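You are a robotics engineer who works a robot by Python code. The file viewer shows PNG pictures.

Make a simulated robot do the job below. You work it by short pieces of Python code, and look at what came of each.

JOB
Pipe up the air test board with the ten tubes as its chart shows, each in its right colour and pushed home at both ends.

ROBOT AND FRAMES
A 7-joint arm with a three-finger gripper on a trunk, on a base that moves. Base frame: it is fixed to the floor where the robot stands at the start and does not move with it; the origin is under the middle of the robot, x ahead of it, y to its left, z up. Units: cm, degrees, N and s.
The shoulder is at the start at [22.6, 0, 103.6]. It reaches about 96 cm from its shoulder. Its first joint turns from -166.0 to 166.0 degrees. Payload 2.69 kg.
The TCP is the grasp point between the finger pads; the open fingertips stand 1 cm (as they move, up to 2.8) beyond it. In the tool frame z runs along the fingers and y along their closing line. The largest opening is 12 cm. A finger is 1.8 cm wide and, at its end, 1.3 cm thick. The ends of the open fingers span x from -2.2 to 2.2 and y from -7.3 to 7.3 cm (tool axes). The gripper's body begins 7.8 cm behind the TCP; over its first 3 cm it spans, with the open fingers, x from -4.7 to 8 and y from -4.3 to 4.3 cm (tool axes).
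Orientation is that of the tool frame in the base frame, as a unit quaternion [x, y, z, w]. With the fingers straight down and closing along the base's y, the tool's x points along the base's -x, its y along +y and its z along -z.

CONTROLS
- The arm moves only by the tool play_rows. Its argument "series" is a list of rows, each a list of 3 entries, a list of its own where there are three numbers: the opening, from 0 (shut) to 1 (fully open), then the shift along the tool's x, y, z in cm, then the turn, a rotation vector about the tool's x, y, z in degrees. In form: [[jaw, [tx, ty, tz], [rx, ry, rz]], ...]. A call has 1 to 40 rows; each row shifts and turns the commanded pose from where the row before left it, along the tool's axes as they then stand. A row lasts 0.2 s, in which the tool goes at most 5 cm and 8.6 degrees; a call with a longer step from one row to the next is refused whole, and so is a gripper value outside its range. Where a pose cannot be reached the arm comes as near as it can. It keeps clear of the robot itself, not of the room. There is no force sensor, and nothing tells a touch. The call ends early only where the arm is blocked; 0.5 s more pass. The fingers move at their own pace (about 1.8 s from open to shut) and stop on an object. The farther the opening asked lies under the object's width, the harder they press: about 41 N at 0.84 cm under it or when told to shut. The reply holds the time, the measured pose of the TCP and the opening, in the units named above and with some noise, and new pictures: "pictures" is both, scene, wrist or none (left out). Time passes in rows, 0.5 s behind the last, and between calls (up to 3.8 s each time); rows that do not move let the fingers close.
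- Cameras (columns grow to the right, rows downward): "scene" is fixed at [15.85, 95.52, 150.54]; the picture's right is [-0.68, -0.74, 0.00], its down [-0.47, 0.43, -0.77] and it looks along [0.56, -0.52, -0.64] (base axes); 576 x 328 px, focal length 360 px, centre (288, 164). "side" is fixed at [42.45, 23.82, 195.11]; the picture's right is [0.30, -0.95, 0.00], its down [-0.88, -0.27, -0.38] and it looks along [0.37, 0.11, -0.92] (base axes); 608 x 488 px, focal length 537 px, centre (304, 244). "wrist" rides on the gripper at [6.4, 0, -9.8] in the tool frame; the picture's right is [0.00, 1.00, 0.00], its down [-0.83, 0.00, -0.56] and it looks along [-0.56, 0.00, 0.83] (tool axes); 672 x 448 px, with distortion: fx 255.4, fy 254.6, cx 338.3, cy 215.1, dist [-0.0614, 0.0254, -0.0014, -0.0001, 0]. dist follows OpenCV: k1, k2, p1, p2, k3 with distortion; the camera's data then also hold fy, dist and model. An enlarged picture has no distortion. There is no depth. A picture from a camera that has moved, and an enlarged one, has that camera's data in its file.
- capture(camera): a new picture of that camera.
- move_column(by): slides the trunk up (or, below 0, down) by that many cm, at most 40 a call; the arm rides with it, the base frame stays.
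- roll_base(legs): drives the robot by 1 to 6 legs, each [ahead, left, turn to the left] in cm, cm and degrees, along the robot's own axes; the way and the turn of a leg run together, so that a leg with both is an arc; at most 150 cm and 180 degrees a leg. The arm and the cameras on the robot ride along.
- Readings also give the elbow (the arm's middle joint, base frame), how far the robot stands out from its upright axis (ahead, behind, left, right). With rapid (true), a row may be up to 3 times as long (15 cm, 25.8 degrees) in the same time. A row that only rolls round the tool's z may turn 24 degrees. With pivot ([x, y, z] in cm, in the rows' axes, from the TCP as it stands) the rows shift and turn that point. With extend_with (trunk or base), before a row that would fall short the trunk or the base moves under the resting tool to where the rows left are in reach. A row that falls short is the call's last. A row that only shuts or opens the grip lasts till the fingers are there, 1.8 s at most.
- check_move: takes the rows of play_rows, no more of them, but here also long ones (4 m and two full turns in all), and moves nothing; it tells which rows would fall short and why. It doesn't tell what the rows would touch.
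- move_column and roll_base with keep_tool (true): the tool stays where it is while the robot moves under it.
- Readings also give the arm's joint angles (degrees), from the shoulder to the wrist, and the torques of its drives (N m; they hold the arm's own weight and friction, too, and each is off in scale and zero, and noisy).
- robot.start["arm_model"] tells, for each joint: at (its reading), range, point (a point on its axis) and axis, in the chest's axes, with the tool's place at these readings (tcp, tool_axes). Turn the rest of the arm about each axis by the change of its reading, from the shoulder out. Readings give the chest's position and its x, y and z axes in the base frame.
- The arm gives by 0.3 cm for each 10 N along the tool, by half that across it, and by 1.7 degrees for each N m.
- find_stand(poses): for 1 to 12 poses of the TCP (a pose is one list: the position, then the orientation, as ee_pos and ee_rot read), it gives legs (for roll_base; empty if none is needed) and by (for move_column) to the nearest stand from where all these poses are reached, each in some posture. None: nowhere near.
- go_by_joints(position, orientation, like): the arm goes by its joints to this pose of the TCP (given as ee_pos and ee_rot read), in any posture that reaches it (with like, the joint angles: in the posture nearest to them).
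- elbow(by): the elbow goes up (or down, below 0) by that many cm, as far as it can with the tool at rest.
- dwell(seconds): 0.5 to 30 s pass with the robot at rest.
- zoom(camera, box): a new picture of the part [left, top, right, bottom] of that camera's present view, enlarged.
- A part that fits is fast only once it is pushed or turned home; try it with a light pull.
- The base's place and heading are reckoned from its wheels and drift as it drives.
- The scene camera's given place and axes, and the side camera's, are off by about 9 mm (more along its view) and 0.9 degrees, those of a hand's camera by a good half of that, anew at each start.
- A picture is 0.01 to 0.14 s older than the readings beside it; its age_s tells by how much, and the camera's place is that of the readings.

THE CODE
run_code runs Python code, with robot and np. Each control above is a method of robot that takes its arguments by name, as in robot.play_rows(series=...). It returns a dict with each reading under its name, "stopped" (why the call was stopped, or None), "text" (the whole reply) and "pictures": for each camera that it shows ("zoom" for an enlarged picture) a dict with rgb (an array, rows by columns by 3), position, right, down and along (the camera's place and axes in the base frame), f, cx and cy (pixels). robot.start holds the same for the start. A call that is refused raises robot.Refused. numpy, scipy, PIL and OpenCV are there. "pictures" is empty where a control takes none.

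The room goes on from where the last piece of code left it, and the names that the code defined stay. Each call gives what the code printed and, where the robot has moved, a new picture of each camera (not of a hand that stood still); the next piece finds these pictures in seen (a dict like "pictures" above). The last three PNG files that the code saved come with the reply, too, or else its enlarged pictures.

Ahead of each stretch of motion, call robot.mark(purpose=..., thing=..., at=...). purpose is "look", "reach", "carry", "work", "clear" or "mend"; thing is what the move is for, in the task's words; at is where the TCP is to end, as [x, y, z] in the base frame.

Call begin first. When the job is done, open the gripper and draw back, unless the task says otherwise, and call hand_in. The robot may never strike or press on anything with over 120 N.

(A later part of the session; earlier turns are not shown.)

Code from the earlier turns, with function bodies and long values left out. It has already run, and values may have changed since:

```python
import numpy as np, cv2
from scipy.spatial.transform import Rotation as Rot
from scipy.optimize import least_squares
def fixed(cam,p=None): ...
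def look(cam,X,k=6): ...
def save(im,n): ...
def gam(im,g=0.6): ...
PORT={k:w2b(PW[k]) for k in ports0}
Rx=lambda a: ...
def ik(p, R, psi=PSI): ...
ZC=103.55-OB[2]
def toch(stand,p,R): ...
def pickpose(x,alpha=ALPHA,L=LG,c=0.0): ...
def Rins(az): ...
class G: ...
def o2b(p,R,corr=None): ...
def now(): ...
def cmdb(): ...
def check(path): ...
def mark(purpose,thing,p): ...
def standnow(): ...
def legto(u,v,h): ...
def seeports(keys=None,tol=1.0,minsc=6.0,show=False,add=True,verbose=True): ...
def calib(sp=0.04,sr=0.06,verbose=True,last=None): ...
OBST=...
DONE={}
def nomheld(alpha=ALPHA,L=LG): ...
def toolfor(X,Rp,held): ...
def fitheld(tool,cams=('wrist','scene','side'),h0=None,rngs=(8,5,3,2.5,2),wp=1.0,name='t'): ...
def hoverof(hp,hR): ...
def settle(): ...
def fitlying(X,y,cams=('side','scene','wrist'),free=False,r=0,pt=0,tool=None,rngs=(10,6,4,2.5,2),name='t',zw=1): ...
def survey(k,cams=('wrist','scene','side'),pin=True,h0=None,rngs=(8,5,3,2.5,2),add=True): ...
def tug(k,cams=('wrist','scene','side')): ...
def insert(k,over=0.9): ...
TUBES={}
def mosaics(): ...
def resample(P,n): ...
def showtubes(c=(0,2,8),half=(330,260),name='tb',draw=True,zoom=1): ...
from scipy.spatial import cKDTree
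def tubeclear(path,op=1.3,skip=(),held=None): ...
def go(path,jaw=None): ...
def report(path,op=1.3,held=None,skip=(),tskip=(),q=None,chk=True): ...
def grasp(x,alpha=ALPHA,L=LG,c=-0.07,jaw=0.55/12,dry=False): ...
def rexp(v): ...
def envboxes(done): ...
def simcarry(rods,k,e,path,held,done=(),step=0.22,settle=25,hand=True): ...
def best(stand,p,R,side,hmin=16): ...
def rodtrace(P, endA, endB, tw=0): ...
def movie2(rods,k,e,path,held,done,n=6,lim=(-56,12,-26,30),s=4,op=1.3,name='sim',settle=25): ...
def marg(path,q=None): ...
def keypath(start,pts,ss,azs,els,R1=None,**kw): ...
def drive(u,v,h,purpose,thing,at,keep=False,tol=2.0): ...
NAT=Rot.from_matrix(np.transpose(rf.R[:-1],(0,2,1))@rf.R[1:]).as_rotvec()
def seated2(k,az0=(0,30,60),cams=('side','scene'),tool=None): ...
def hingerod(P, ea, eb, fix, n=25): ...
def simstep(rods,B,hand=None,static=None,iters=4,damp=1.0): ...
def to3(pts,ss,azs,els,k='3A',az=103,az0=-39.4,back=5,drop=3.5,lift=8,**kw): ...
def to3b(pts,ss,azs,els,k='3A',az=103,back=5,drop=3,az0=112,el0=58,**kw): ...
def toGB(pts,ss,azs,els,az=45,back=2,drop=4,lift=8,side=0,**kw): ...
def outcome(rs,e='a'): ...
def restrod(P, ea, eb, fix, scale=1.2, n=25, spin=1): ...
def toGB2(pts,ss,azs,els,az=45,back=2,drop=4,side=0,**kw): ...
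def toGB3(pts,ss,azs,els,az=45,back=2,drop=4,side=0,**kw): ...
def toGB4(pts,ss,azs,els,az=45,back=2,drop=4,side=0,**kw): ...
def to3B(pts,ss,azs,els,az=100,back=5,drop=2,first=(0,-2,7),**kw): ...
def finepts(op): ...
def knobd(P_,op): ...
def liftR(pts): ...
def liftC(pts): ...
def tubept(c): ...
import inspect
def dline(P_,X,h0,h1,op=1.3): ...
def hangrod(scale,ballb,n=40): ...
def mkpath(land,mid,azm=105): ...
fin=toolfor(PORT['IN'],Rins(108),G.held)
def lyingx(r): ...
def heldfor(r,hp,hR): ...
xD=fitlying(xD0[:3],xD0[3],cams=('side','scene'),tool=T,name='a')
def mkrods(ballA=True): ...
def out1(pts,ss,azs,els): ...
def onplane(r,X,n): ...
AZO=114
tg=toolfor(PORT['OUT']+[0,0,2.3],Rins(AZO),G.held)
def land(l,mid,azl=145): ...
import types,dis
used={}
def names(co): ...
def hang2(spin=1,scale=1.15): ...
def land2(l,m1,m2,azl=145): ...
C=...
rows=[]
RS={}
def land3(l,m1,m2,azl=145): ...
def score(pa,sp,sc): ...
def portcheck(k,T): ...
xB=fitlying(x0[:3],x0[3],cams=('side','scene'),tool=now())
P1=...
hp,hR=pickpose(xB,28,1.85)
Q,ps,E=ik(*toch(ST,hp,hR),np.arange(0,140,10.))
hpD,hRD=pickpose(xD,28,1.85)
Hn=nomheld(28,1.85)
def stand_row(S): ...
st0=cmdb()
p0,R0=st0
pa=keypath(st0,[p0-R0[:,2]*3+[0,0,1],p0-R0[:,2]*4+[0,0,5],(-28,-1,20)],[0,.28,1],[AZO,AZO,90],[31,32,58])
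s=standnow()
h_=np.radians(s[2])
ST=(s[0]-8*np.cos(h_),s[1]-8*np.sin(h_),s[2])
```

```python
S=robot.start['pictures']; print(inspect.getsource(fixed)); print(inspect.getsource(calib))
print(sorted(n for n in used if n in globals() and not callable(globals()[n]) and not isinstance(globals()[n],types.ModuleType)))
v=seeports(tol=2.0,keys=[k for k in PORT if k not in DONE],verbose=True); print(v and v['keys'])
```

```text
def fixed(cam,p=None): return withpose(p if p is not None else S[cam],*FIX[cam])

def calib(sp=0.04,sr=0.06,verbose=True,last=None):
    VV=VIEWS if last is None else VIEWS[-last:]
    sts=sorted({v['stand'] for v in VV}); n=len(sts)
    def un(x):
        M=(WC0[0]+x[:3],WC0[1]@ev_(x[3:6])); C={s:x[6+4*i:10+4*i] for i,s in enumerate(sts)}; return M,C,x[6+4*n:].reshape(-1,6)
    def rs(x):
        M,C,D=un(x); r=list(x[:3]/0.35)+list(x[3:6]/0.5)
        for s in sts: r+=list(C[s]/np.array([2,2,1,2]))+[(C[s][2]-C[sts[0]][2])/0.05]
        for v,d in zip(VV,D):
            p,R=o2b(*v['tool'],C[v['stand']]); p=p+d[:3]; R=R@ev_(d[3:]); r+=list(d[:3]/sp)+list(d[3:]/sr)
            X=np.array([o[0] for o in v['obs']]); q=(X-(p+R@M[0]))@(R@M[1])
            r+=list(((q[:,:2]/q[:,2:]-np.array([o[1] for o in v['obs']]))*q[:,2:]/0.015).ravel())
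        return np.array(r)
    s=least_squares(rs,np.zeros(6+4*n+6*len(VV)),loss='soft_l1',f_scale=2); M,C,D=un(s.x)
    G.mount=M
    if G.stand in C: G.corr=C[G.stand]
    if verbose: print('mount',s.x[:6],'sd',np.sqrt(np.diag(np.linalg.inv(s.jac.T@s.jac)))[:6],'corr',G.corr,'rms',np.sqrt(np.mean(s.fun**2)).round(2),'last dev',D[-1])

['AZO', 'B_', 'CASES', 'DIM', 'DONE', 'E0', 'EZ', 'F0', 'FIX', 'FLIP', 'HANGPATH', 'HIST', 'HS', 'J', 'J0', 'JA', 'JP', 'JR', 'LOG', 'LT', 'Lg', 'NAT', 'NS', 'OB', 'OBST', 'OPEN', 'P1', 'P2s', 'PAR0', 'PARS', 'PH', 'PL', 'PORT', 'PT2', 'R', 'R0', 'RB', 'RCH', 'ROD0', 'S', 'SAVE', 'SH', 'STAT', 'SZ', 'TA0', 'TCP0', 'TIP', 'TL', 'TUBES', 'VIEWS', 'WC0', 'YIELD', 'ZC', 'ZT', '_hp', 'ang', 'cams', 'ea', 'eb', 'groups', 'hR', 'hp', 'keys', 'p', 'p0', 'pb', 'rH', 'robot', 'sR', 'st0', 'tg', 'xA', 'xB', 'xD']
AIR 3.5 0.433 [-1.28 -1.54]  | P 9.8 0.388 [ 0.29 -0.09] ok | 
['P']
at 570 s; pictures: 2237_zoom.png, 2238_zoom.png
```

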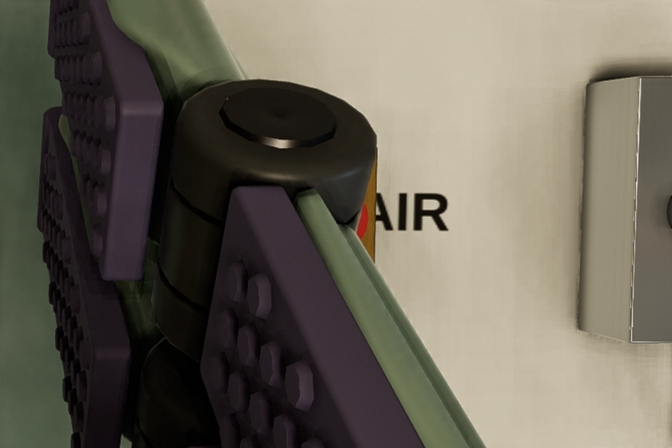

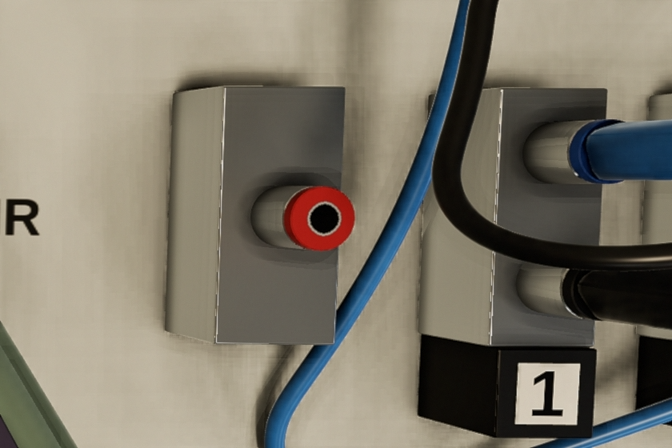

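```python
c0=G.corr.copy()
def rs_(d_):
    p_,R_=o2b(*v['tool'],c0+np.r_[d_,0,0]); q=(PORT['P']-(p_+R_@G.mount[0]))@(R_@G.mount[1]); return (q[:2]/q[2]-v['obs'][0][1])*q[2]
sol=least_squares(rs_,[0,0]); G.corr=c0+np.r_[sol.x,0,0]; print(c0,G.corr,standnow()); ST=tuple(standnow()[:3])
T=now(); xD=fitlying(xD[:3],xD[3],tool=T,name='a',rngs=(6,4,2.5,2)); xB=fitlying(xB[:3],xB[3],tool=T,name='b',rngs=(6,4,2.5,2))
_=seated2('OUT'); _=seated2('IN')
G.M=mosaics(); showtubes(c=(-12,-5,6),half=(330,260))
```

```text
[-1.52  0.06 -0.13  0.74] [-1.58  0.03 -0.13  0.74] [-61.3  -67.03  62.27  -0.12]
plug [ -42.37    5.23    0.84 -156.09   -0.01   -0.02] hand off [-0.09 -0.12 -0.02] sd [0.01 0.01 0.   0.13 0.1  0.1 ] rms 0.49
plug [-45.56 -13.84   0.66 164.54   0.06  -0.03] hand off [-0.02 -0.08  0.01] sd [0.01 0.   0.   0.15 0.1  0.1 ] rms 0.41
OUT face 0.0 az 31 tilt [-1.9 -0.3] rms 0.48
IN face -0.04 az 29 tilt [-1.5  0.5] rms 0.46
at 570 s; pictures: a.png, b.png, tb.png
```

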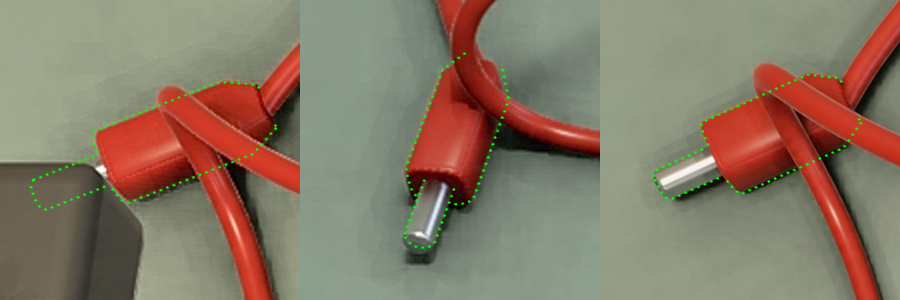

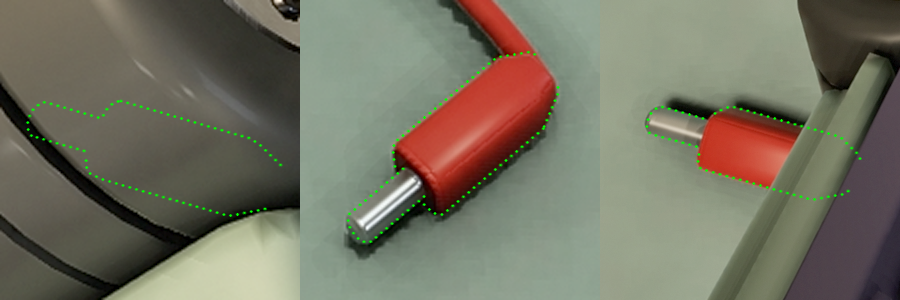

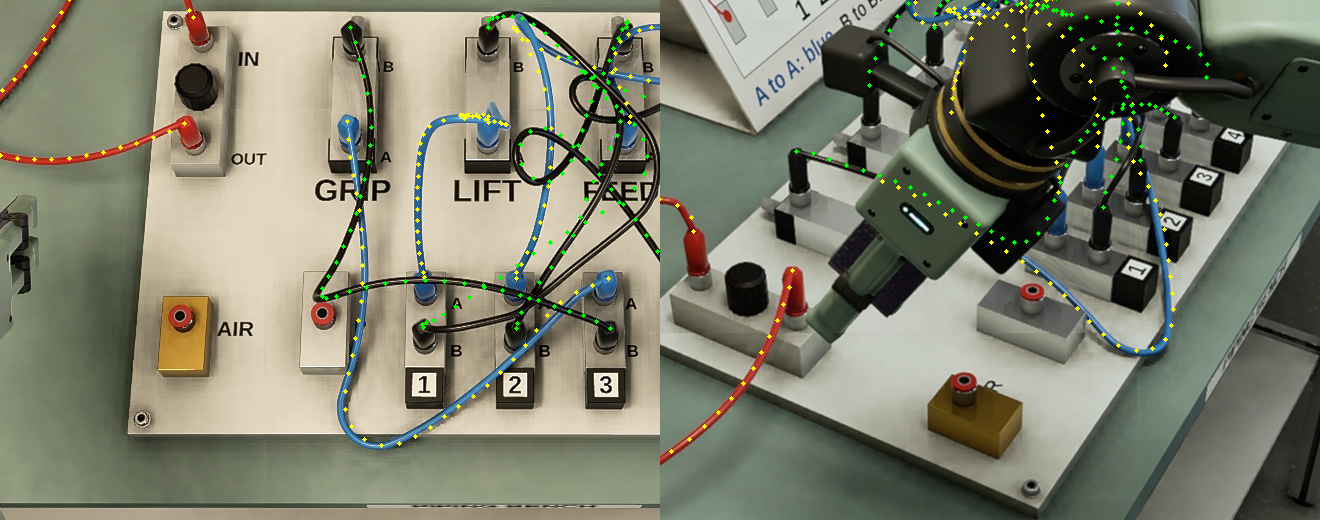

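```python
AL,LL=28,1.85
st0=cmdb(); p0,R0=st0; xB[2]=.65; xB[4:]=0; hp,hR=pickpose(xB,AL,LL); hov=(hoverof(hp,hR),hR); azB=xB[3]-180
pa=keypath(st0,[(-36,-10,19),hov[0]+[1.5,0,5],hov[0]],[0,.5,.9,1],[90,35,azB,azB],[58,92,117,118],R1=hR)
report(pa,2.7); marg(pa); print(tubeclear([(hp,hR)],2.7,('R2',)),tubeclear([(hp,hR)],1.3,('R2',)))
```

```text
rows 20 every row is in reach
 env 12.9 13.0 13.2 13.6 13.8 13.6 13.4 13.3 12.7 11.9 11.1 10.3 9.5 8.8 8.0 7.2 6.2 4.8 3.2 2.7
 tubes 13.5 13.5 13.5 13.4 13.4 13.3 13.2 12.8 12.0 11.3 10.5 9.8 9.1 8.4 7.7 6.9 5.7 4.2 2.7 2.2
 arm to tubes 22.7 env (20.0, 'AIR') margin 12.0 q end [ 72. 103. -87. 133. -58.  64. 132.] elbow 30
 arm to tubes 22.6 env (20.0, 'AIR') margin 14.0 q end [ 72.  99. -85. 133. -60.  67. 134.] elbow 28
    [91. 12. 60. 14. 82. 24. 40.] end [ 72. 103. -87. 133. -58.  64. 132.] [79. 30.] lowest elbow 29
    [92. 22. 62. 14. 81. 14. 37.] end [ 72.  99. -85. 133. -60.  67. 134.] [84. 28.] lowest elbow 28
[(1.0, 'R1')] [(0.4, 'R1')]
at 570 s; pictures: scene, wrist, side
```

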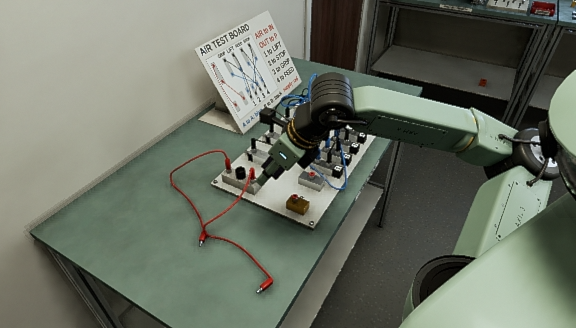

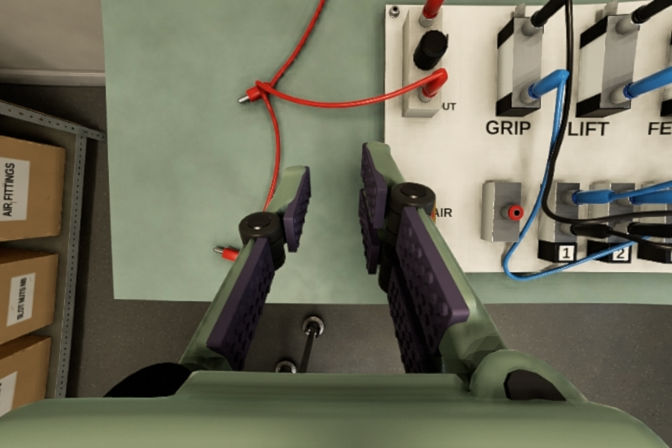

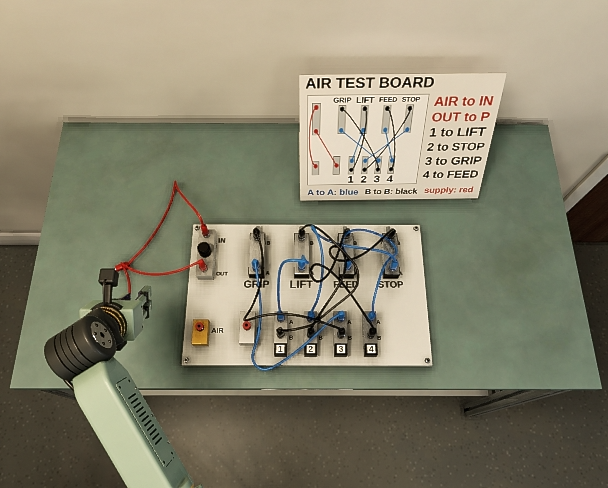

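```python
mark('reach',G.thing,hp); go(pa)
T=settle(); x=fitlying(xB[:3],xB[3],cams=('scene','wrist'),tool=T,rngs=(8,6,4,2.5,2))
```

```text
t 574.5 tcp [-42.83 -14.6    6.08] err [-0.09  0.02 -0.1 ] [ 0.04 -0.02 -0.04] open 2.68 q [ 72. 101. -86. 133. -59.  65. 133.] tau [ 0.06 10.04  6.86 -0.1   0.75 -0.55 -0.23] stop None
swivel, elbow h [81. 29.]
plug [-45.55 -13.85   0.65 164.1   -0.04  -0.01] hand off [ 0.03 -0.04  0.08] sd [0.01 0.01 0.   0.11 0.1  0.1 ] rms 0.46
at 575 s; pictures: scene, wrist, side, t.png
```

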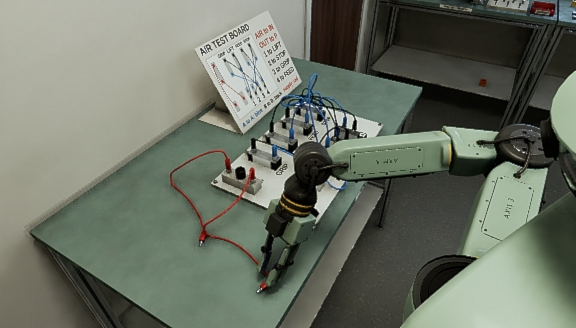

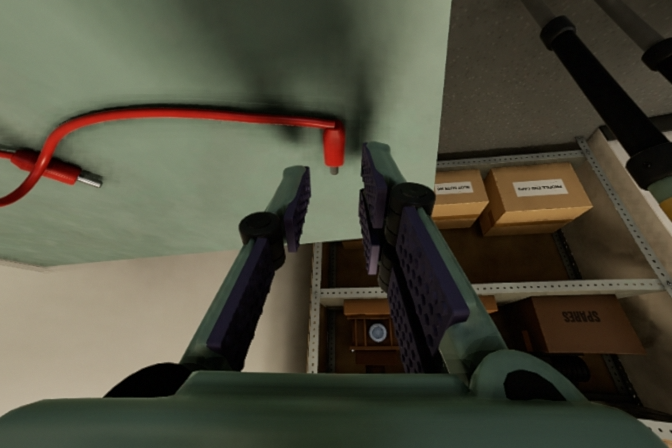

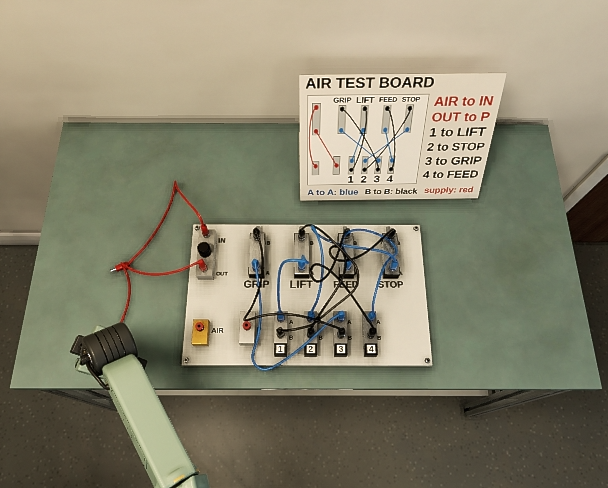

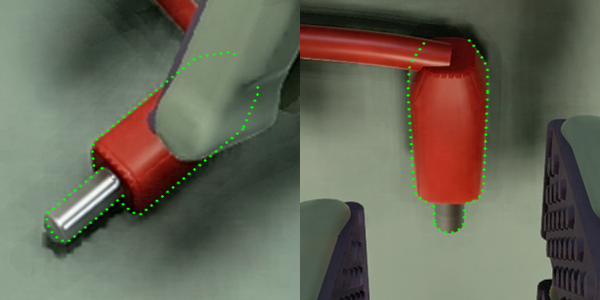

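```python
AL,LL=28,1.95
grasp(x,AL,LL,c=-0.03)
T=settle(); H=fitheld(T,('wrist','scene'),None,(8,5,3,2.5,2))
```

```text
t 576.9 tcp [-43.22 -14.45   3.57] err [-0.11 -0.11 -0.13] [-0.04  0.01 -0.15] open 1.32 q [ 71. 100. -90. 134. -63.  62. 134.] tau [ 0.3  10.26  6.06  0.38  0.45 -0.26 -0.23] stop None
held [-0.03 -0.04  0.07  0.31 -0.42  0.56] sd [0.01 0.   0.01 0.63 0.24 0.1 ] rms 0.42
at 577 s; pictures: scene, wrist, side, g.png, t.png
```

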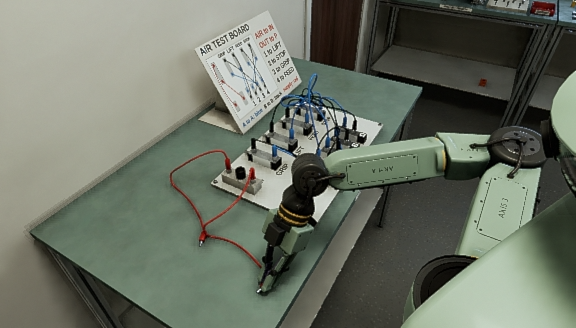

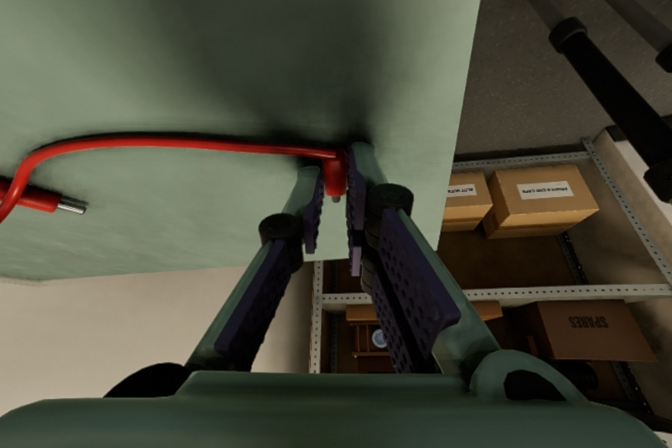

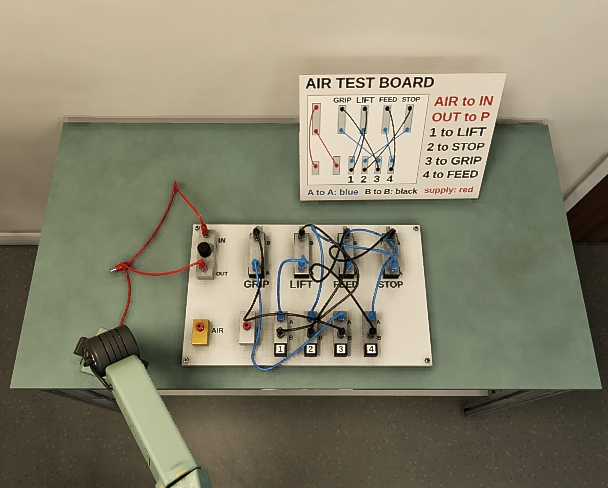

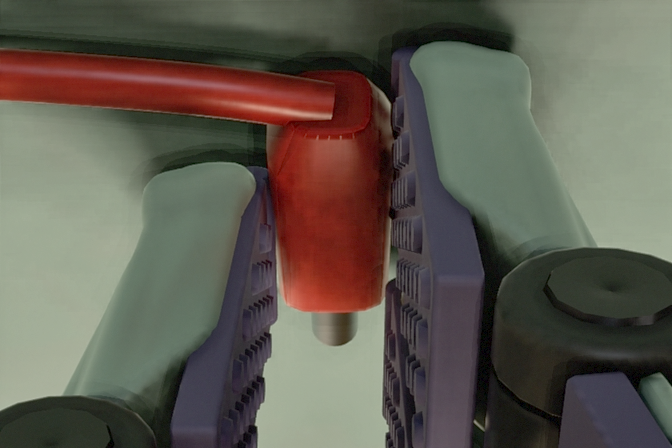

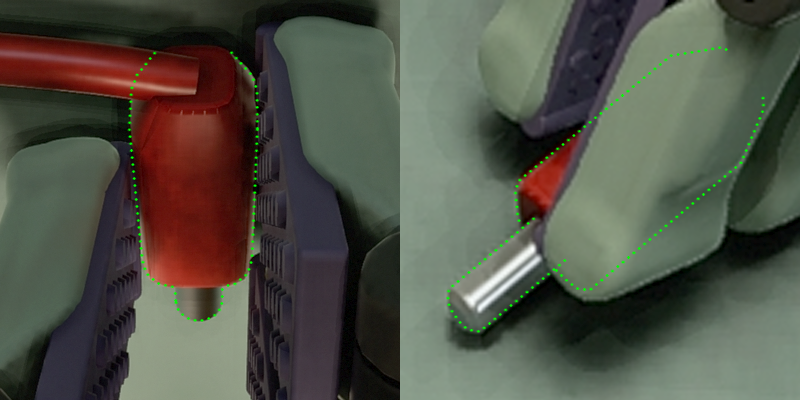

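```python
G.held=H
for k in ('K4','B4'):
    Pk=resample(TUBES[k],44); print(k,Pk[np.linalg.norm(Pk[:,:2]-PORT['P'][:2],axis=1)<6].round(1).tolist())
print({k:OBST[k] for k in ('airb','pb','AIR','P')})
st0=cmdb(); p0,R0=st0; azB=x[3]-180
fB=T[0]+T[1]@H[0]; RB_=T[1]@H[1]
def rodR1(sc=1.1,spin=1):
    Pq=P1.copy(); Pq[:,2]=np.maximum(Pq[:,2],.3)
    r,_=rodtrace(Pq,(PORT['OUT'],Rins(114)),(fB,RB_),0); R=r.R.copy(); nat=NAT*sc; ref=nat[11]/np.linalg.norm(nat[11])
    for i in range(1,len(R)-1):
        x_=R[i-1][:,0]; t=R[i][:,0]; a_=np.cross(x_,t); R[i]=rexp(a_/(np.linalg.norm(a_)+1e-9)*np.arccos(np.clip(x_@t,-1,1)))@R[i-1]
    cur=Rot.from_matrix(np.transpose(R[:-1],(0,2,1))@R[1:]).as_rotvec(); m=cur[10:13].sum(0); an=np.arctan2(m[2],m[1])-np.arctan2(ref[2],ref[1])
    R[-1]=RB_; r.R=R; r.rest=Rot.from_rotvec(nat@Rx(np.degrees(an)).T).as_matrix(); r.rest[0]=R[0].T@R[1]; r.rest[-1]=R[-2].T@R[-1]; r.ball=True; r.spin=spin; r.fix={'a':(PORT['OUT'],Rins(114)),'b':(fB,RB_)}
    for i in range(20): simstep([r],envboxes(DONE))
    return r
print('off',cKDTree(resample(P1,200)).query(rodR1().nodes()[1:-1])[0].round(1))
AZP=100; tg=toolfor(PORT['P']+[0,0,2.3],Rins(AZP),G.held); fin=toolfor(PORT['P'],Rins(AZP),G.held); print(tg[0])
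def toP(m1,m2): return keypath(st0,[p0+[0,0,6],m1,m2,tg[0]+[-1,-4.5,0.8],tg[0]],[0,.12,.5,.82,1],[azB,azB+3,55,AZP,AZP],[118,114,62,30,28],R1=tg[1],vmax=3.0)
C={'s':toP((-36,-16,14),(-22,-19,14)),'n':toP((-35,-9,16),(-21,-9,15)),'h':toP((-36,-13,24),(-20,-14,24))}
rows=[]; RS={}
for k,pa in C.items():
    print(k,len(pa),check(pa)); marg(pa)
    for sp in (1,0):
        r=rodR1(1.1,sp); im=movie2([r],0,'b',pa+[fin],G.held,list(DONE),n=6,lim=(-52,0,-24,16),s=4,name=None,settle=15); RS[k,sp]=r; N=resample(r.nodes()[1:-1],90)
        j=np.argmin(np.linalg.norm(N[:,:2]-PORT['AIR'][:2],axis=1)); print('   apex',r.nodes()[12].round(1),'nearest AIR',N[j].round(1))
        if sp: rows.append(im)
save(np.vstack(rows),'sim')
```

```text
K4 [[-6.8, -8.6, 13.8], [-7.8, -8.6, 13.7], [-8.8, -8.8, 13.5], [-9.7, -8.9, 13.1], [-10.5, -9.0, 12.5], [-11.2, -9.0, 11.8], [-11.8, -8.9, 10.9], [-12.1, -8.5, 10.0], [-12.2, -7.9, 9.2], [-12.0, -7.2, 8.6], [-11.8, -6.3, 8.1], [-11.4, -5.4, 7.8], [-11.0, -4.5, 7.6], [-10.7, -3.5, 7.5]]
B4 [[-11.0, -13.8, 2.0], [-11.0, -12.8, 2.4], [-10.8, -11.9, 2.8], [-10.6, -11.0, 3.2], [-10.4, -10.1, 3.6], [-10.2, -9.2, 4.0], [-10.0, -8.2, 4.3], [-10.0, -7.2, 4.7], [-9.9, -6.3, 5.0], [-9.9, -5.3, 5.3], [-9.9, -4.3, 5.6], [-10.0, -3.3, 5.9]]
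Traceback (most recent call last):
  File "code392", line 4, in <module>
    print({k:OBST[k] for k in ('airb','pb','AIR','P')})
             ~~~~^^^
KeyError: 'AIR'
at 577 s; pictures: none, as the robot has not moved
```

```python
print({k:OBST[k] for k in ('airb','pb')})
st0=cmdb(); p0,R0=st0; azB=x[3]-180
fB=T[0]+T[1]@H[0]; RB_=T[1]@H[1]
def rodR1(sc=1.1,spin=1):
    Pq=P1.copy(); Pq[:,2]=np.maximum(Pq[:,2],.3)
    r,_=rodtrace(Pq,(PORT['OUT'],Rins(114)),(fB,RB_),0); R=r.R.copy(); nat=NAT*sc; ref=nat[11]/np.linalg.norm(nat[11])
    for i in range(1,len(R)-1):
        x_=R[i-1][:,0]; t=R[i][:,0]; a_=np.cross(x_,t); R[i]=rexp(a_/(np.linalg.norm(a_)+1e-9)*np.arccos(np.clip(x_@t,-1,1)))@R[i-1]
    cur=Rot.from_matrix(np.transpose(R[:-1],(0,2,1))@R[1:]).as_rotvec(); m=cur[10:13].sum(0); an=np.arctan2(m[2],m[1])-np.arctan2(ref[2],ref[1])
    R[-1]=RB_; r.R=R; r.rest=Rot.from_rotvec(nat@Rx(np.degrees(an)).T).as_matrix(); r.rest[0]=R[0].T@R[1]; r.rest[-1]=R[-2].T@R[-1]; r.ball=True; r.spin=spin; r.fix={'a':(PORT['OUT'],Rins(114)),'b':(fB,RB_)}
    for i in range(20): simstep([r],envboxes(DONE))
    return r
print('off',cKDTree(resample(P1,200)).query(rodR1().nodes()[1:-1])[0].round(1))
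AZP=100; tg=toolfor(PORT['P']+[0,0,2.3],Rins(AZP),G.held); fin=toolfor(PORT['P'],Rins(AZP),G.held); print(tg[0])
def toP(m1,m2): return keypath(st0,[p0+[0,0,6],m1,m2,tg[0]+[-1,-4.5,0.8],tg[0]],[0,.12,.5,.82,1],[azB,azB+3,55,AZP,AZP],[118,114,62,30,28],R1=tg[1],vmax=3.0)
C={'s':toP((-36,-16,14),(-22,-19,14)),'n':toP((-35,-9,16),(-21,-9,15)),'h':toP((-36,-13,24),(-20,-14,24))}
rows=[]; RS={}
for k,pa in C.items():
    print(k,len(pa),check(pa)); marg(pa)
    for sp in (1,0):
        r=rodR1(1.1,sp); im=movie2([r],0,'b',pa+[fin],G.held,list(DONE),n=6,lim=(-52,0,-24,16),s=4,name=None,settle=15); RS[k,sp]=r; N=resample(r.nodes()[1:-1],90)
        j=np.argmin(np.linalg.norm(N[:,:2]-PORT['AIR'][:2],axis=1)); print('   apex',r.nodes()[12].round(1),'nearest AIR',N[j].round(1))
        if sp: rows.append(im)
save(np.vstack(rows),'sim')
```

```text
{'airb': (-23.8, -20.6, -12.5, -7.2, 1, 3.8), 'pb': (-14.1, -10.9, -12.5, -5.3, 1, 3.8)}
off [0.  0.4 0.6 0.7 0.8 0.9 1.1 1.3 1.2 0.7 0.8 1.3 1.2 1.1 1.2 1.2 1.  0.8 0.5 0.3 0.3 0.3 0.1]
[-11.96 -11.25   9.97]
s 28 every row is in reach
    [55. 12. 58.  0. 67. 26. 38.] end [ 97.  69. -77. 114. -75.  54. -31.] [115.  10.] lowest elbow 9
    [52. 21. 55.  0. 68. 17. 37.] end [ 99.  90. -92. 114. -52.  35. -45.] [89. 22.] lowest elbow 22
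   apex [-31.5 -12.3   1.1] nearest AIR [-22.2  -9.6   4.5]
   apex [-30.9 -11.8   0.7] nearest AIR [-22.   -8.7   5.7]
n 28 every row is in reach
    [62. 10. 58. 10. 63. 26. 38.] end [ 98.  72. -80. 114. -72.  50. -33.] [110.  12.] lowest elbow 11
    [60. 21. 54. 10. 64. 15. 37.] end [ 99.  92. -93. 114. -49.  34. -47.] [87. 23.] lowest elbow 23
   apex [-30.6 -11.6   0.4] nearest AIR [-22.2  -7.7   4.5]
   apex [-31.  -11.8   0.7] nearest AIR [-22.5  -8.8   5.4]
h 30 every row is in reach
    [66.  9. 58. 12. 74. 19. 38.] end [ 94.  58. -68. 114. -84.  65. -29.] [128.   4.] lowest elbow 4
    [59. 20. 58. 12. 76.  8. 37.] end [ 99.  85. -89. 114. -58.  39. -40.] [95. 19.] lowest elbow 19
   apex [-32.  -12.6   0.7] nearest AIR [-22.2  -9.7   4.5]
   apex [-30.4 -11.6   0.3] nearest AIR [-22.4  -9.    5.4]
at 577 s; pictures: scene, wrist, side, sim.png
```

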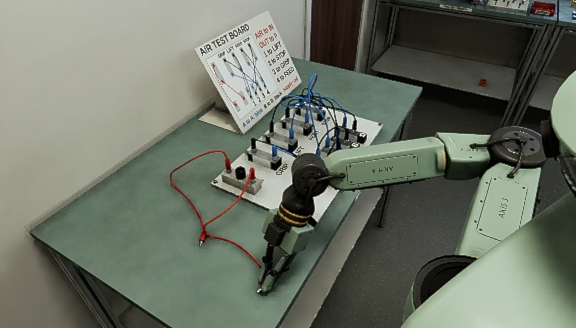

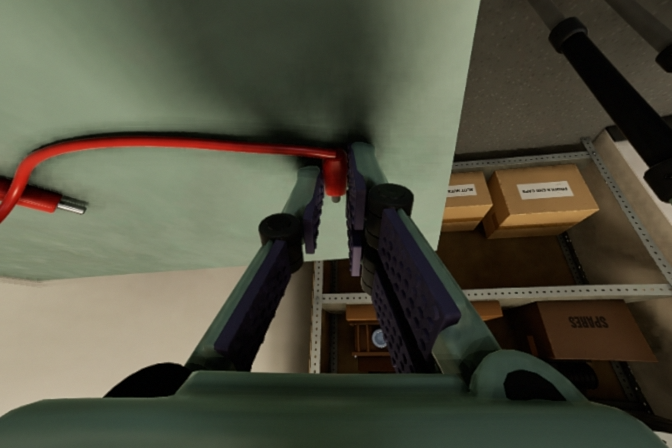

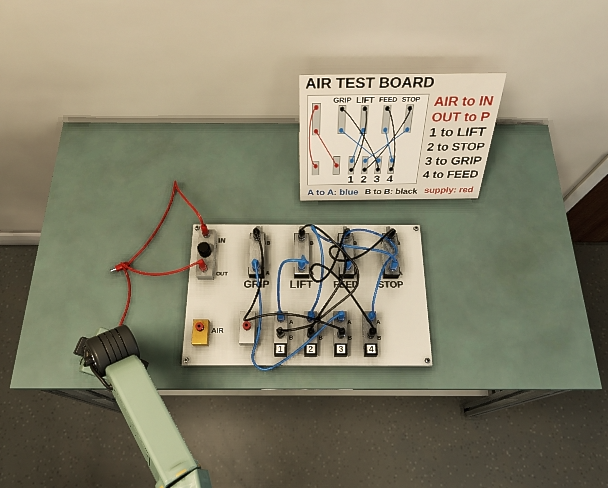

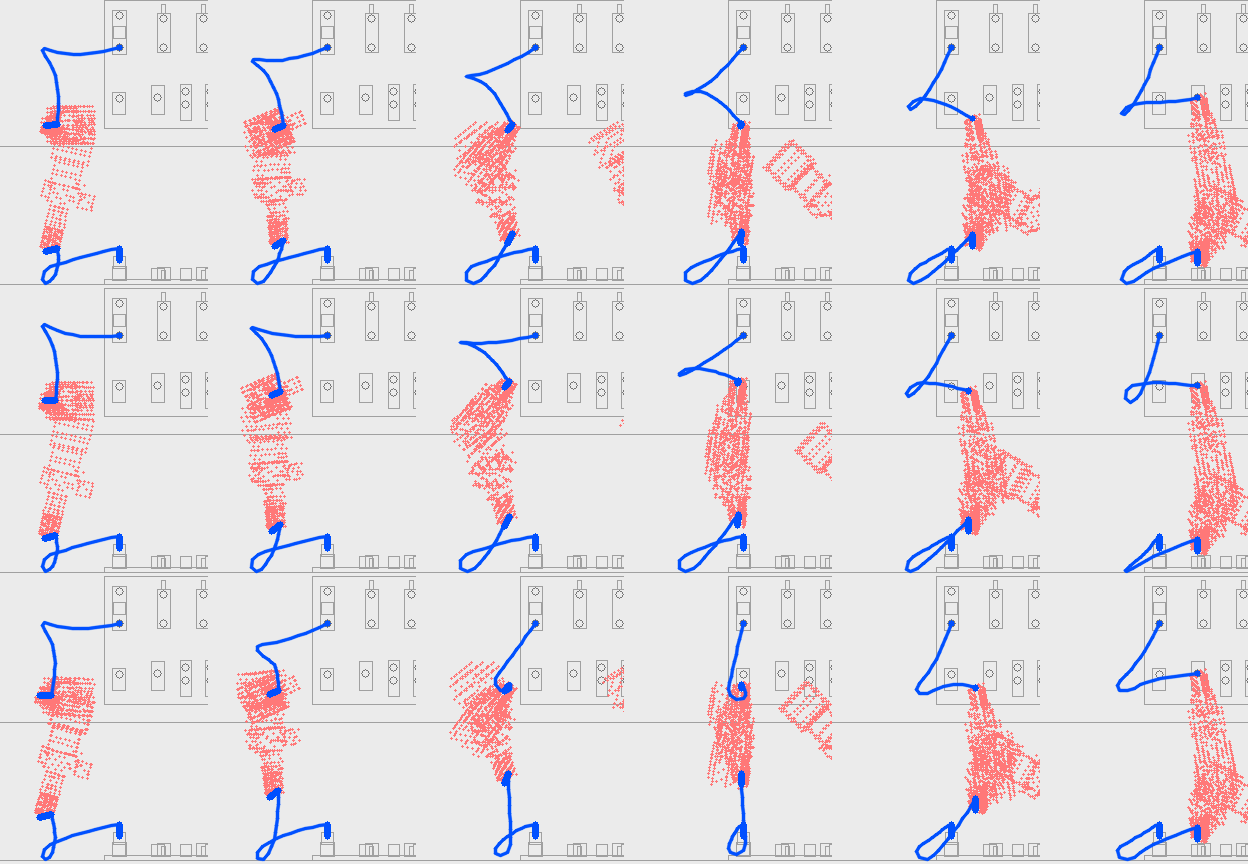

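```python
def toP(m1,m2,m3,ss,azs,els): return keypath(st0,[p0+[0,0,6],m1,m2,tg[0]+m3,tg[0]],ss,azs,els,R1=tg[1],vmax=3.0)
C={'a':toP((-34,-14,14),(-20,-19,13.5),[0,-6,0.2],[0,.12,.5,.82,1],[azB,azB+3,55,AZP,AZP],[118,116,85,34,28]),
   'b':toP((-34,-13,16),(-17,-21,15),[0.8,-7,0.0],[0,.12,.45,.8,1],[azB,azB+3,60,AZP+5,AZP],[118,116,88,34,28]),
   'c':toP((-34,-13,20),(-16,-20,20),[0.8,-7,-0.3],[0,.12,.45,.8,1],[azB,azB+3,60,AZP+5,AZP],[118,116,85,34,28])}
for k,pa in C.items():
    print(k); report(pa,1.3,held=G.held,tskip=('R1',)); marg(pa)
    for sp,sc in ((1,1.1),(0,1.1),(0.3,0.95)):
        r=rodR1(sc,sp); simcarry([r],0,'b',pa,G.held,list(DONE),settle=5); N=resample(r.nodes()[1:-1],90); j=np.argmin(np.linalg.norm(N[:,:2]-PORT['AIR'][:2],axis=1)); h1=N[j].round(1)
        simcarry([r],0,'b',[pa[-1],fin],G.held,list(DONE),settle=5); N=resample(r.nodes()[1:-1],90); j=np.argmin(np.linalg.norm(N[:,:2]-PORT['AIR'][:2],axis=1)); print('   apex',r.nodes()[12].round(1),'hover',h1,'home',N[j].round(1))
```

```text
a
rows 29 every row is in reach
 env 0.7table 2.1 4.2 6.1 7.1 7.8 8.2 8.5 8.7 8.8 8.9 8.6 8.1 7.8 7.6 7.1 6.7 6.5 6.4 6.2 5.9 5.7 5.6 5.6 4.0 2.7 1.4P 0.9P 0.9P
 tubes 18.9 18.9 19.2 18.5 17.8 17.1 16.6 16.3 15.9 15.7 15.6 15.6 15.7 15.0 13.8 12.7 11.7 10.9 10.1 9.3 8.6 7.9 7.0 6.0 4.4 2.3 0.4K4 -0.1K4 -0.1K4
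 arm to tubes 18.6 env (18.4, 'airb') margin 12.0 q end [ 95.  62. -71. 114. -81.  61. -30.] elbow 6
 arm to tubes 18.6 env (18.4, 'airb') margin 12.0 q end [ 99.  90. -92. 114. -51.  35. -45.] elbow 22
    [61. 18. 58. 12. 76. 19. 38.] end [ 95.  62. -71. 114. -81.  61. -30.] [123.   6.] lowest elbow 6
    [55. 22. 55. 12. 81. 16. 38.] end [ 99.  90. -92. 114. -51.  35. -45.] [89. 22.] lowest elbow 22
   apex [-31.4 -12.3   1.1] hover [-22.4  -9.7   4.7] home [-22.2  -9.6   4.5]
   apex [-31.6 -12.2   1.1] hover [-22.4  -9.7   4.7] home [-22.1  -9.6   4.5]
   apex [-31.7 -12.9   0.2] hover [-21.  -11.6   5.2] home [-21.5 -11.2   5. ]
b
rows 30 every row is in reach
 env 0.7table 2.1 4.4 6.4 7.6 8.3 8.9 9.3 9.7 9.9 10.1 10.0 9.6 9.3 9.1 8.8 8.4 8.2 8.1 8.0 7.8 7.6 7.5 7.5 6.2 4.3 2.7 1.2P 0.9P 0.9P
 tubes 18.8 18.9 19.1 18.6 18.0 17.5 17.3 17.0 16.8 16.7 16.8 17.0 17.2 16.2 15.0 13.9 12.9 12.0 11.2 10.5 9.8 9.2 8.5 7.6 6.5 4.6 2.3 0.3K4 -0.1K4 -0.1K4
 arm to tubes 18.6 env (18.4, 'airb') margin 14.0 q end [ 93.  58. -68. 114. -84.  65. -29.] elbow 4
 arm to tubes 18.6 env (18.4, 'airb') margin 13.0 q end [ 99.  89. -91. 114. -53.  36. -44.] elbow 21
    [63. 18. 58. 14. 80. 16. 38.] end [ 93.  58. -68. 114. -84.  65. -29.] [129.   4.] lowest elbow 4
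    [55. 22. 56. 14. 86. 13. 38.] end [ 99.  89. -91. 114. -53.  36. -44.] [90. 21.] lowest elbow 21
   apex [-31.7 -12.4   1.2] hover [-22.   -9.7   5. ] home [-22.2  -9.6   4.5]
   apex [-31.6 -12.3   1.1] hover [-22.4  -9.7   4.7] home [-22.1  -9.6   4.5]
   apex [-31.7 -12.9   0.2] hover [-21.  -11.6   5.2] home [-21.5 -11.1   5. ]
c
rows 31 every row is in reach
 env 0.7table 2.1 4.4 6.8 8.3 9.4 10.3 11.0 11.7 12.2 12.7 12.8 12.7 12.7 12.6 12.3 12.0 11.7 11.5 11.4 11.2 10.9 10.6 10.2 9.1 7.2 4.9 2.9 1.2P 0.9P 0.9P
 tubes 18.8 18.9 19.2 19.1 18.7 18.5 18.5 18.6 18.6 18.8 19.1 19.6 18.7 17.7 16.6 15.5 14.5 13.6 12.8 12.0 11.3 10.5 9.7 8.8 7.7 6.2 4.3 2.2 0.4K4 -0.1K4 -0.1K4
 arm to tubes 18.6 env (18.4, 'airb') margin 14.0 q end [ 91.  54. -64. 114. -87.  70. -29.] elbow 2
 arm to tubes 18.6 env (18.4, 'airb') margin 10.0 q end [ 99.  87. -90. 114. -56.  37. -42.] elbow 20
    [67. 16. 58. 14. 77. 14. 38.] end [ 91.  54. -64. 114. -87.  70. -29.] [134.   2.] lowest elbow 2
    [57. 21. 57. 14. 88. 10. 38.] end [ 99.  87. -90. 114. -56.  37. -42.] [93. 20.] lowest elbow 20
   apex [-32.  -12.5   1.1] hover [-22.   -9.7   5. ] home [-22.2  -9.7   4.5]
   apex [-31.3 -12.    0.8] hover [-22.3  -9.6   4.7] home [-22.1  -9.6   4.5]
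   apex [-31.7 -13.    0.2] hover [-21.  -11.6   5.2] home [-21.5 -11.2   5. ]
at 577 s; pictures: scene, wrist, side
```

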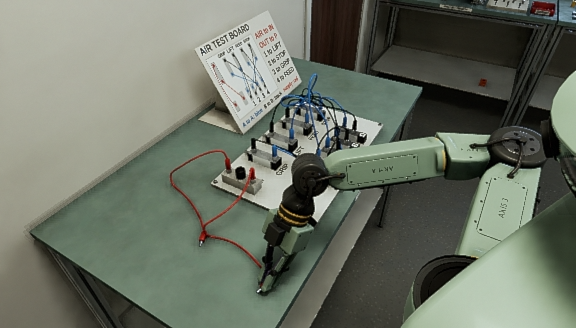

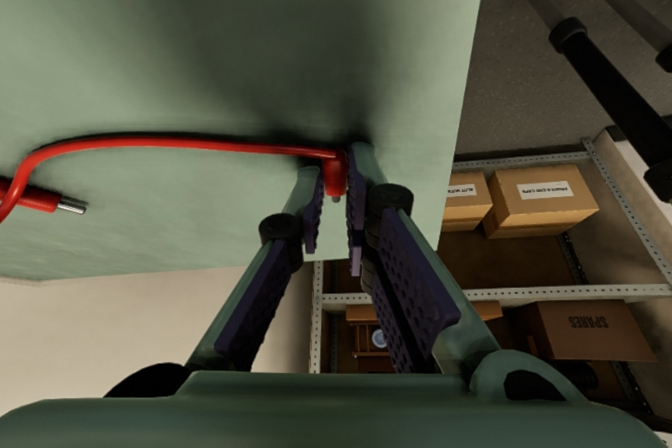

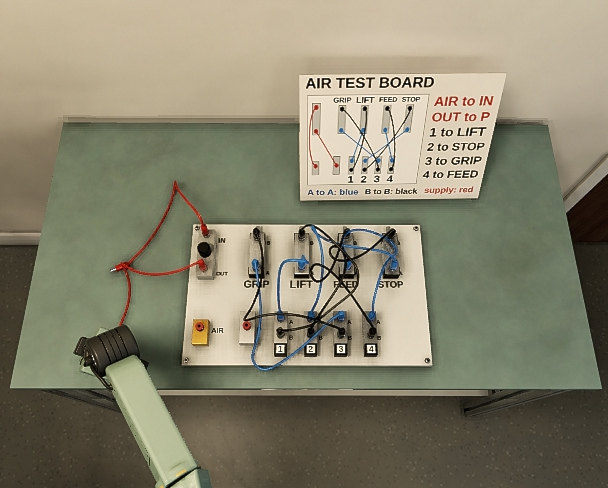

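```python
pa=C['a']; mark('carry',G.thing,tg[0]); go(pa)
T,H=survey('P')
portcheck('P',T)
save(np.hstack([gam(look('side',np.array([-24,-6,4.]),3.4)['rgb'],.85),cv2.copyMakeBorder(gam(look('scene',np.array([-22,-7,5.]),4)['rgb'],.8),0,160,0,0,0)]),'c')
```

```text
t 583.2 tcp [-12.08 -11.41  10.02] err [-0.12 -0.17  0.05] [-0.21 -0.23 -0.36] open 1.32 q [ 94.  58. -68. 114. -84.  65. -29.] tau [-0.32 12.98  7.16  3.61  0.89 -1.55 -0.2 ] stop None
swivel, elbow h [127.   4.]
['AIR']
pnp [-0.18 -0.05  0.06  0.06  0.    0.02] res 0.0043323861157038455
held [-0.05 -0.02  0.07  1.21  0.09 -0.6 ] sd [0.01 0.   0.01 0.64 0.17 0.12] rms 0.5
face [-0.12 -0.31  2.06] tip [-0.13 -0.32  0.68] dir [-0.01 -0.   -1.  ] true-cmd [-0.12 -0.23 -0.27]
at 583 s; pictures: scene, wrist, side, t.png, a.png, c.png
```

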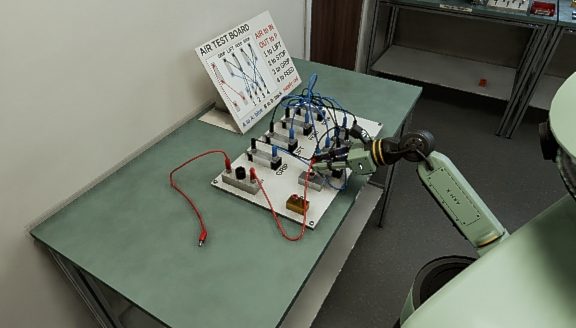

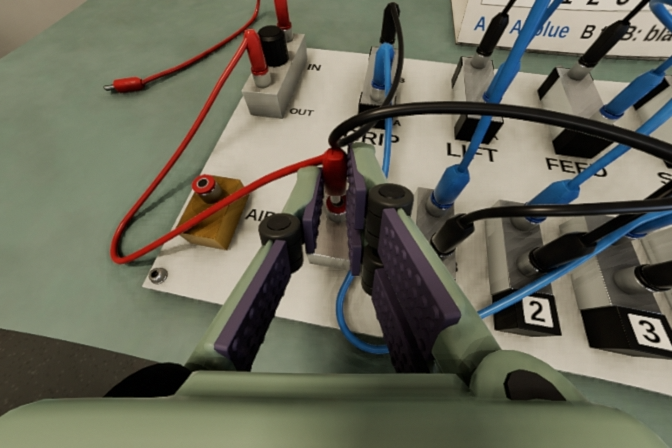

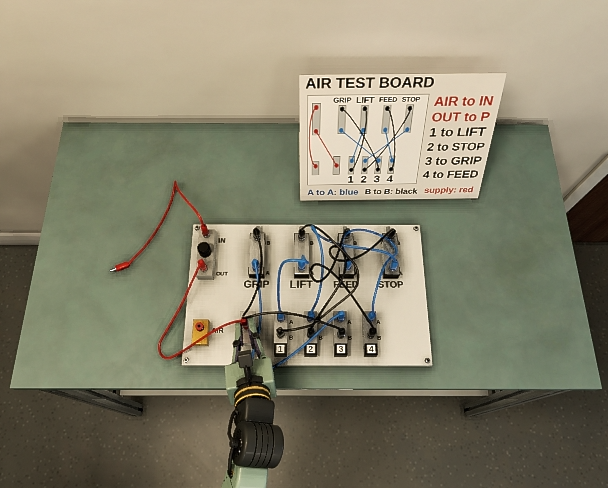

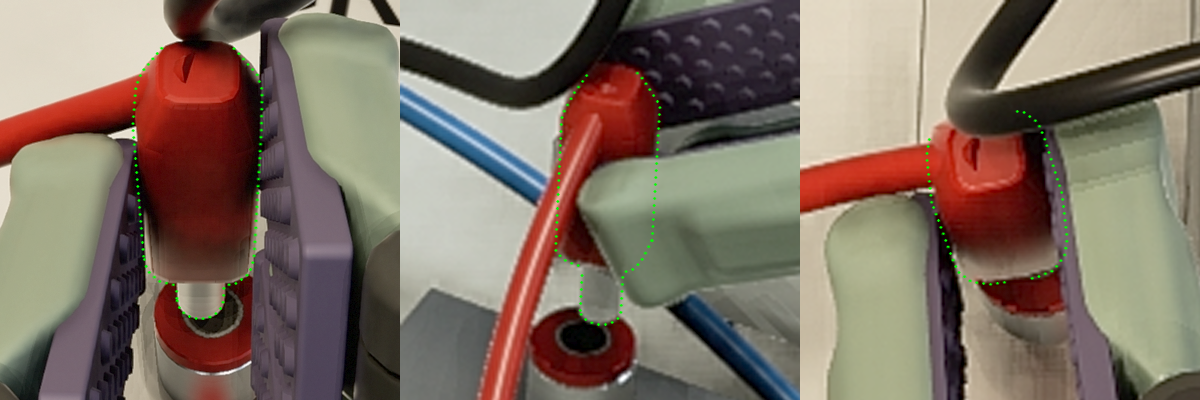

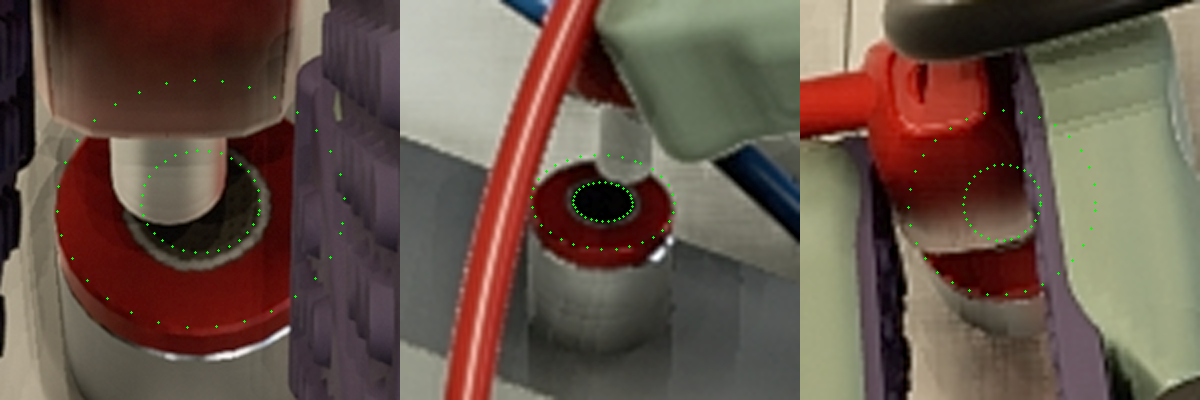

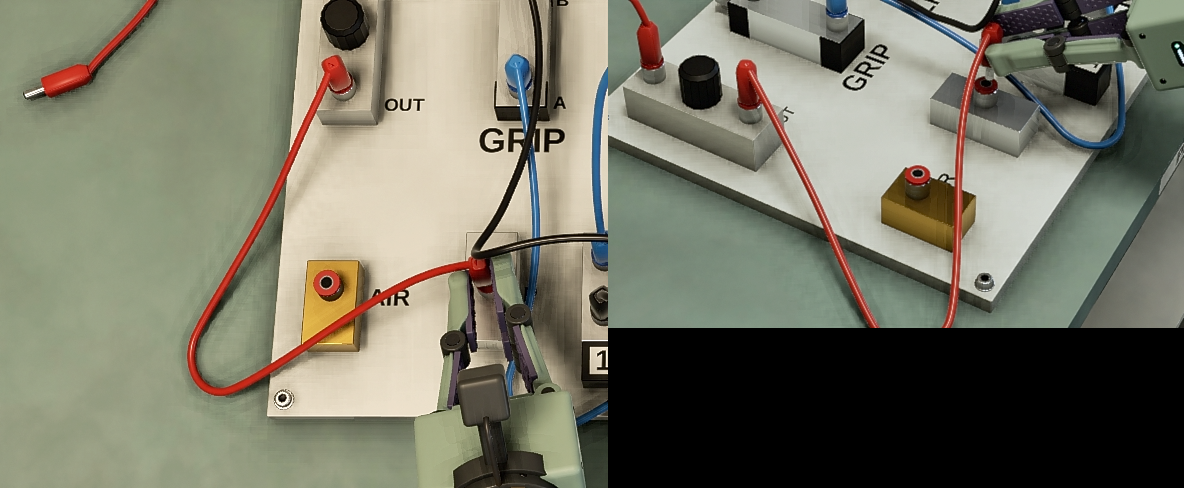

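```python
if insert('P',over=1.0):
    f=tug('P'); print('face',f)
```

```text
stage1 face 0.8 F [-0.16  1.26  6.08]
stage2 face 0.09 F [ 1.33  3.56 16.28]
pull F [-2.8  -7.07 -5.91] face by reading 0.32
['AIR']
pnp [-0.04 -0.02  0.02  0.02  0.    0.01] res 0.001753546156799234
held [ 0.08  0.01  0.01  0.98 -1.77  0.21] sd [0.01 0.01 0.01 0.67 0.26 0.21] rms 0.5
face [ 0.04  0.01 -0.  ] tip [ 0.03 -0.05 -1.38] dir [-0.   -0.04 -1.  ] true-cmd [-0.05 -0.2  -0.48]
face -0.0001993163160269873
at 587 s; pictures: scene, wrist, side, t.png
```

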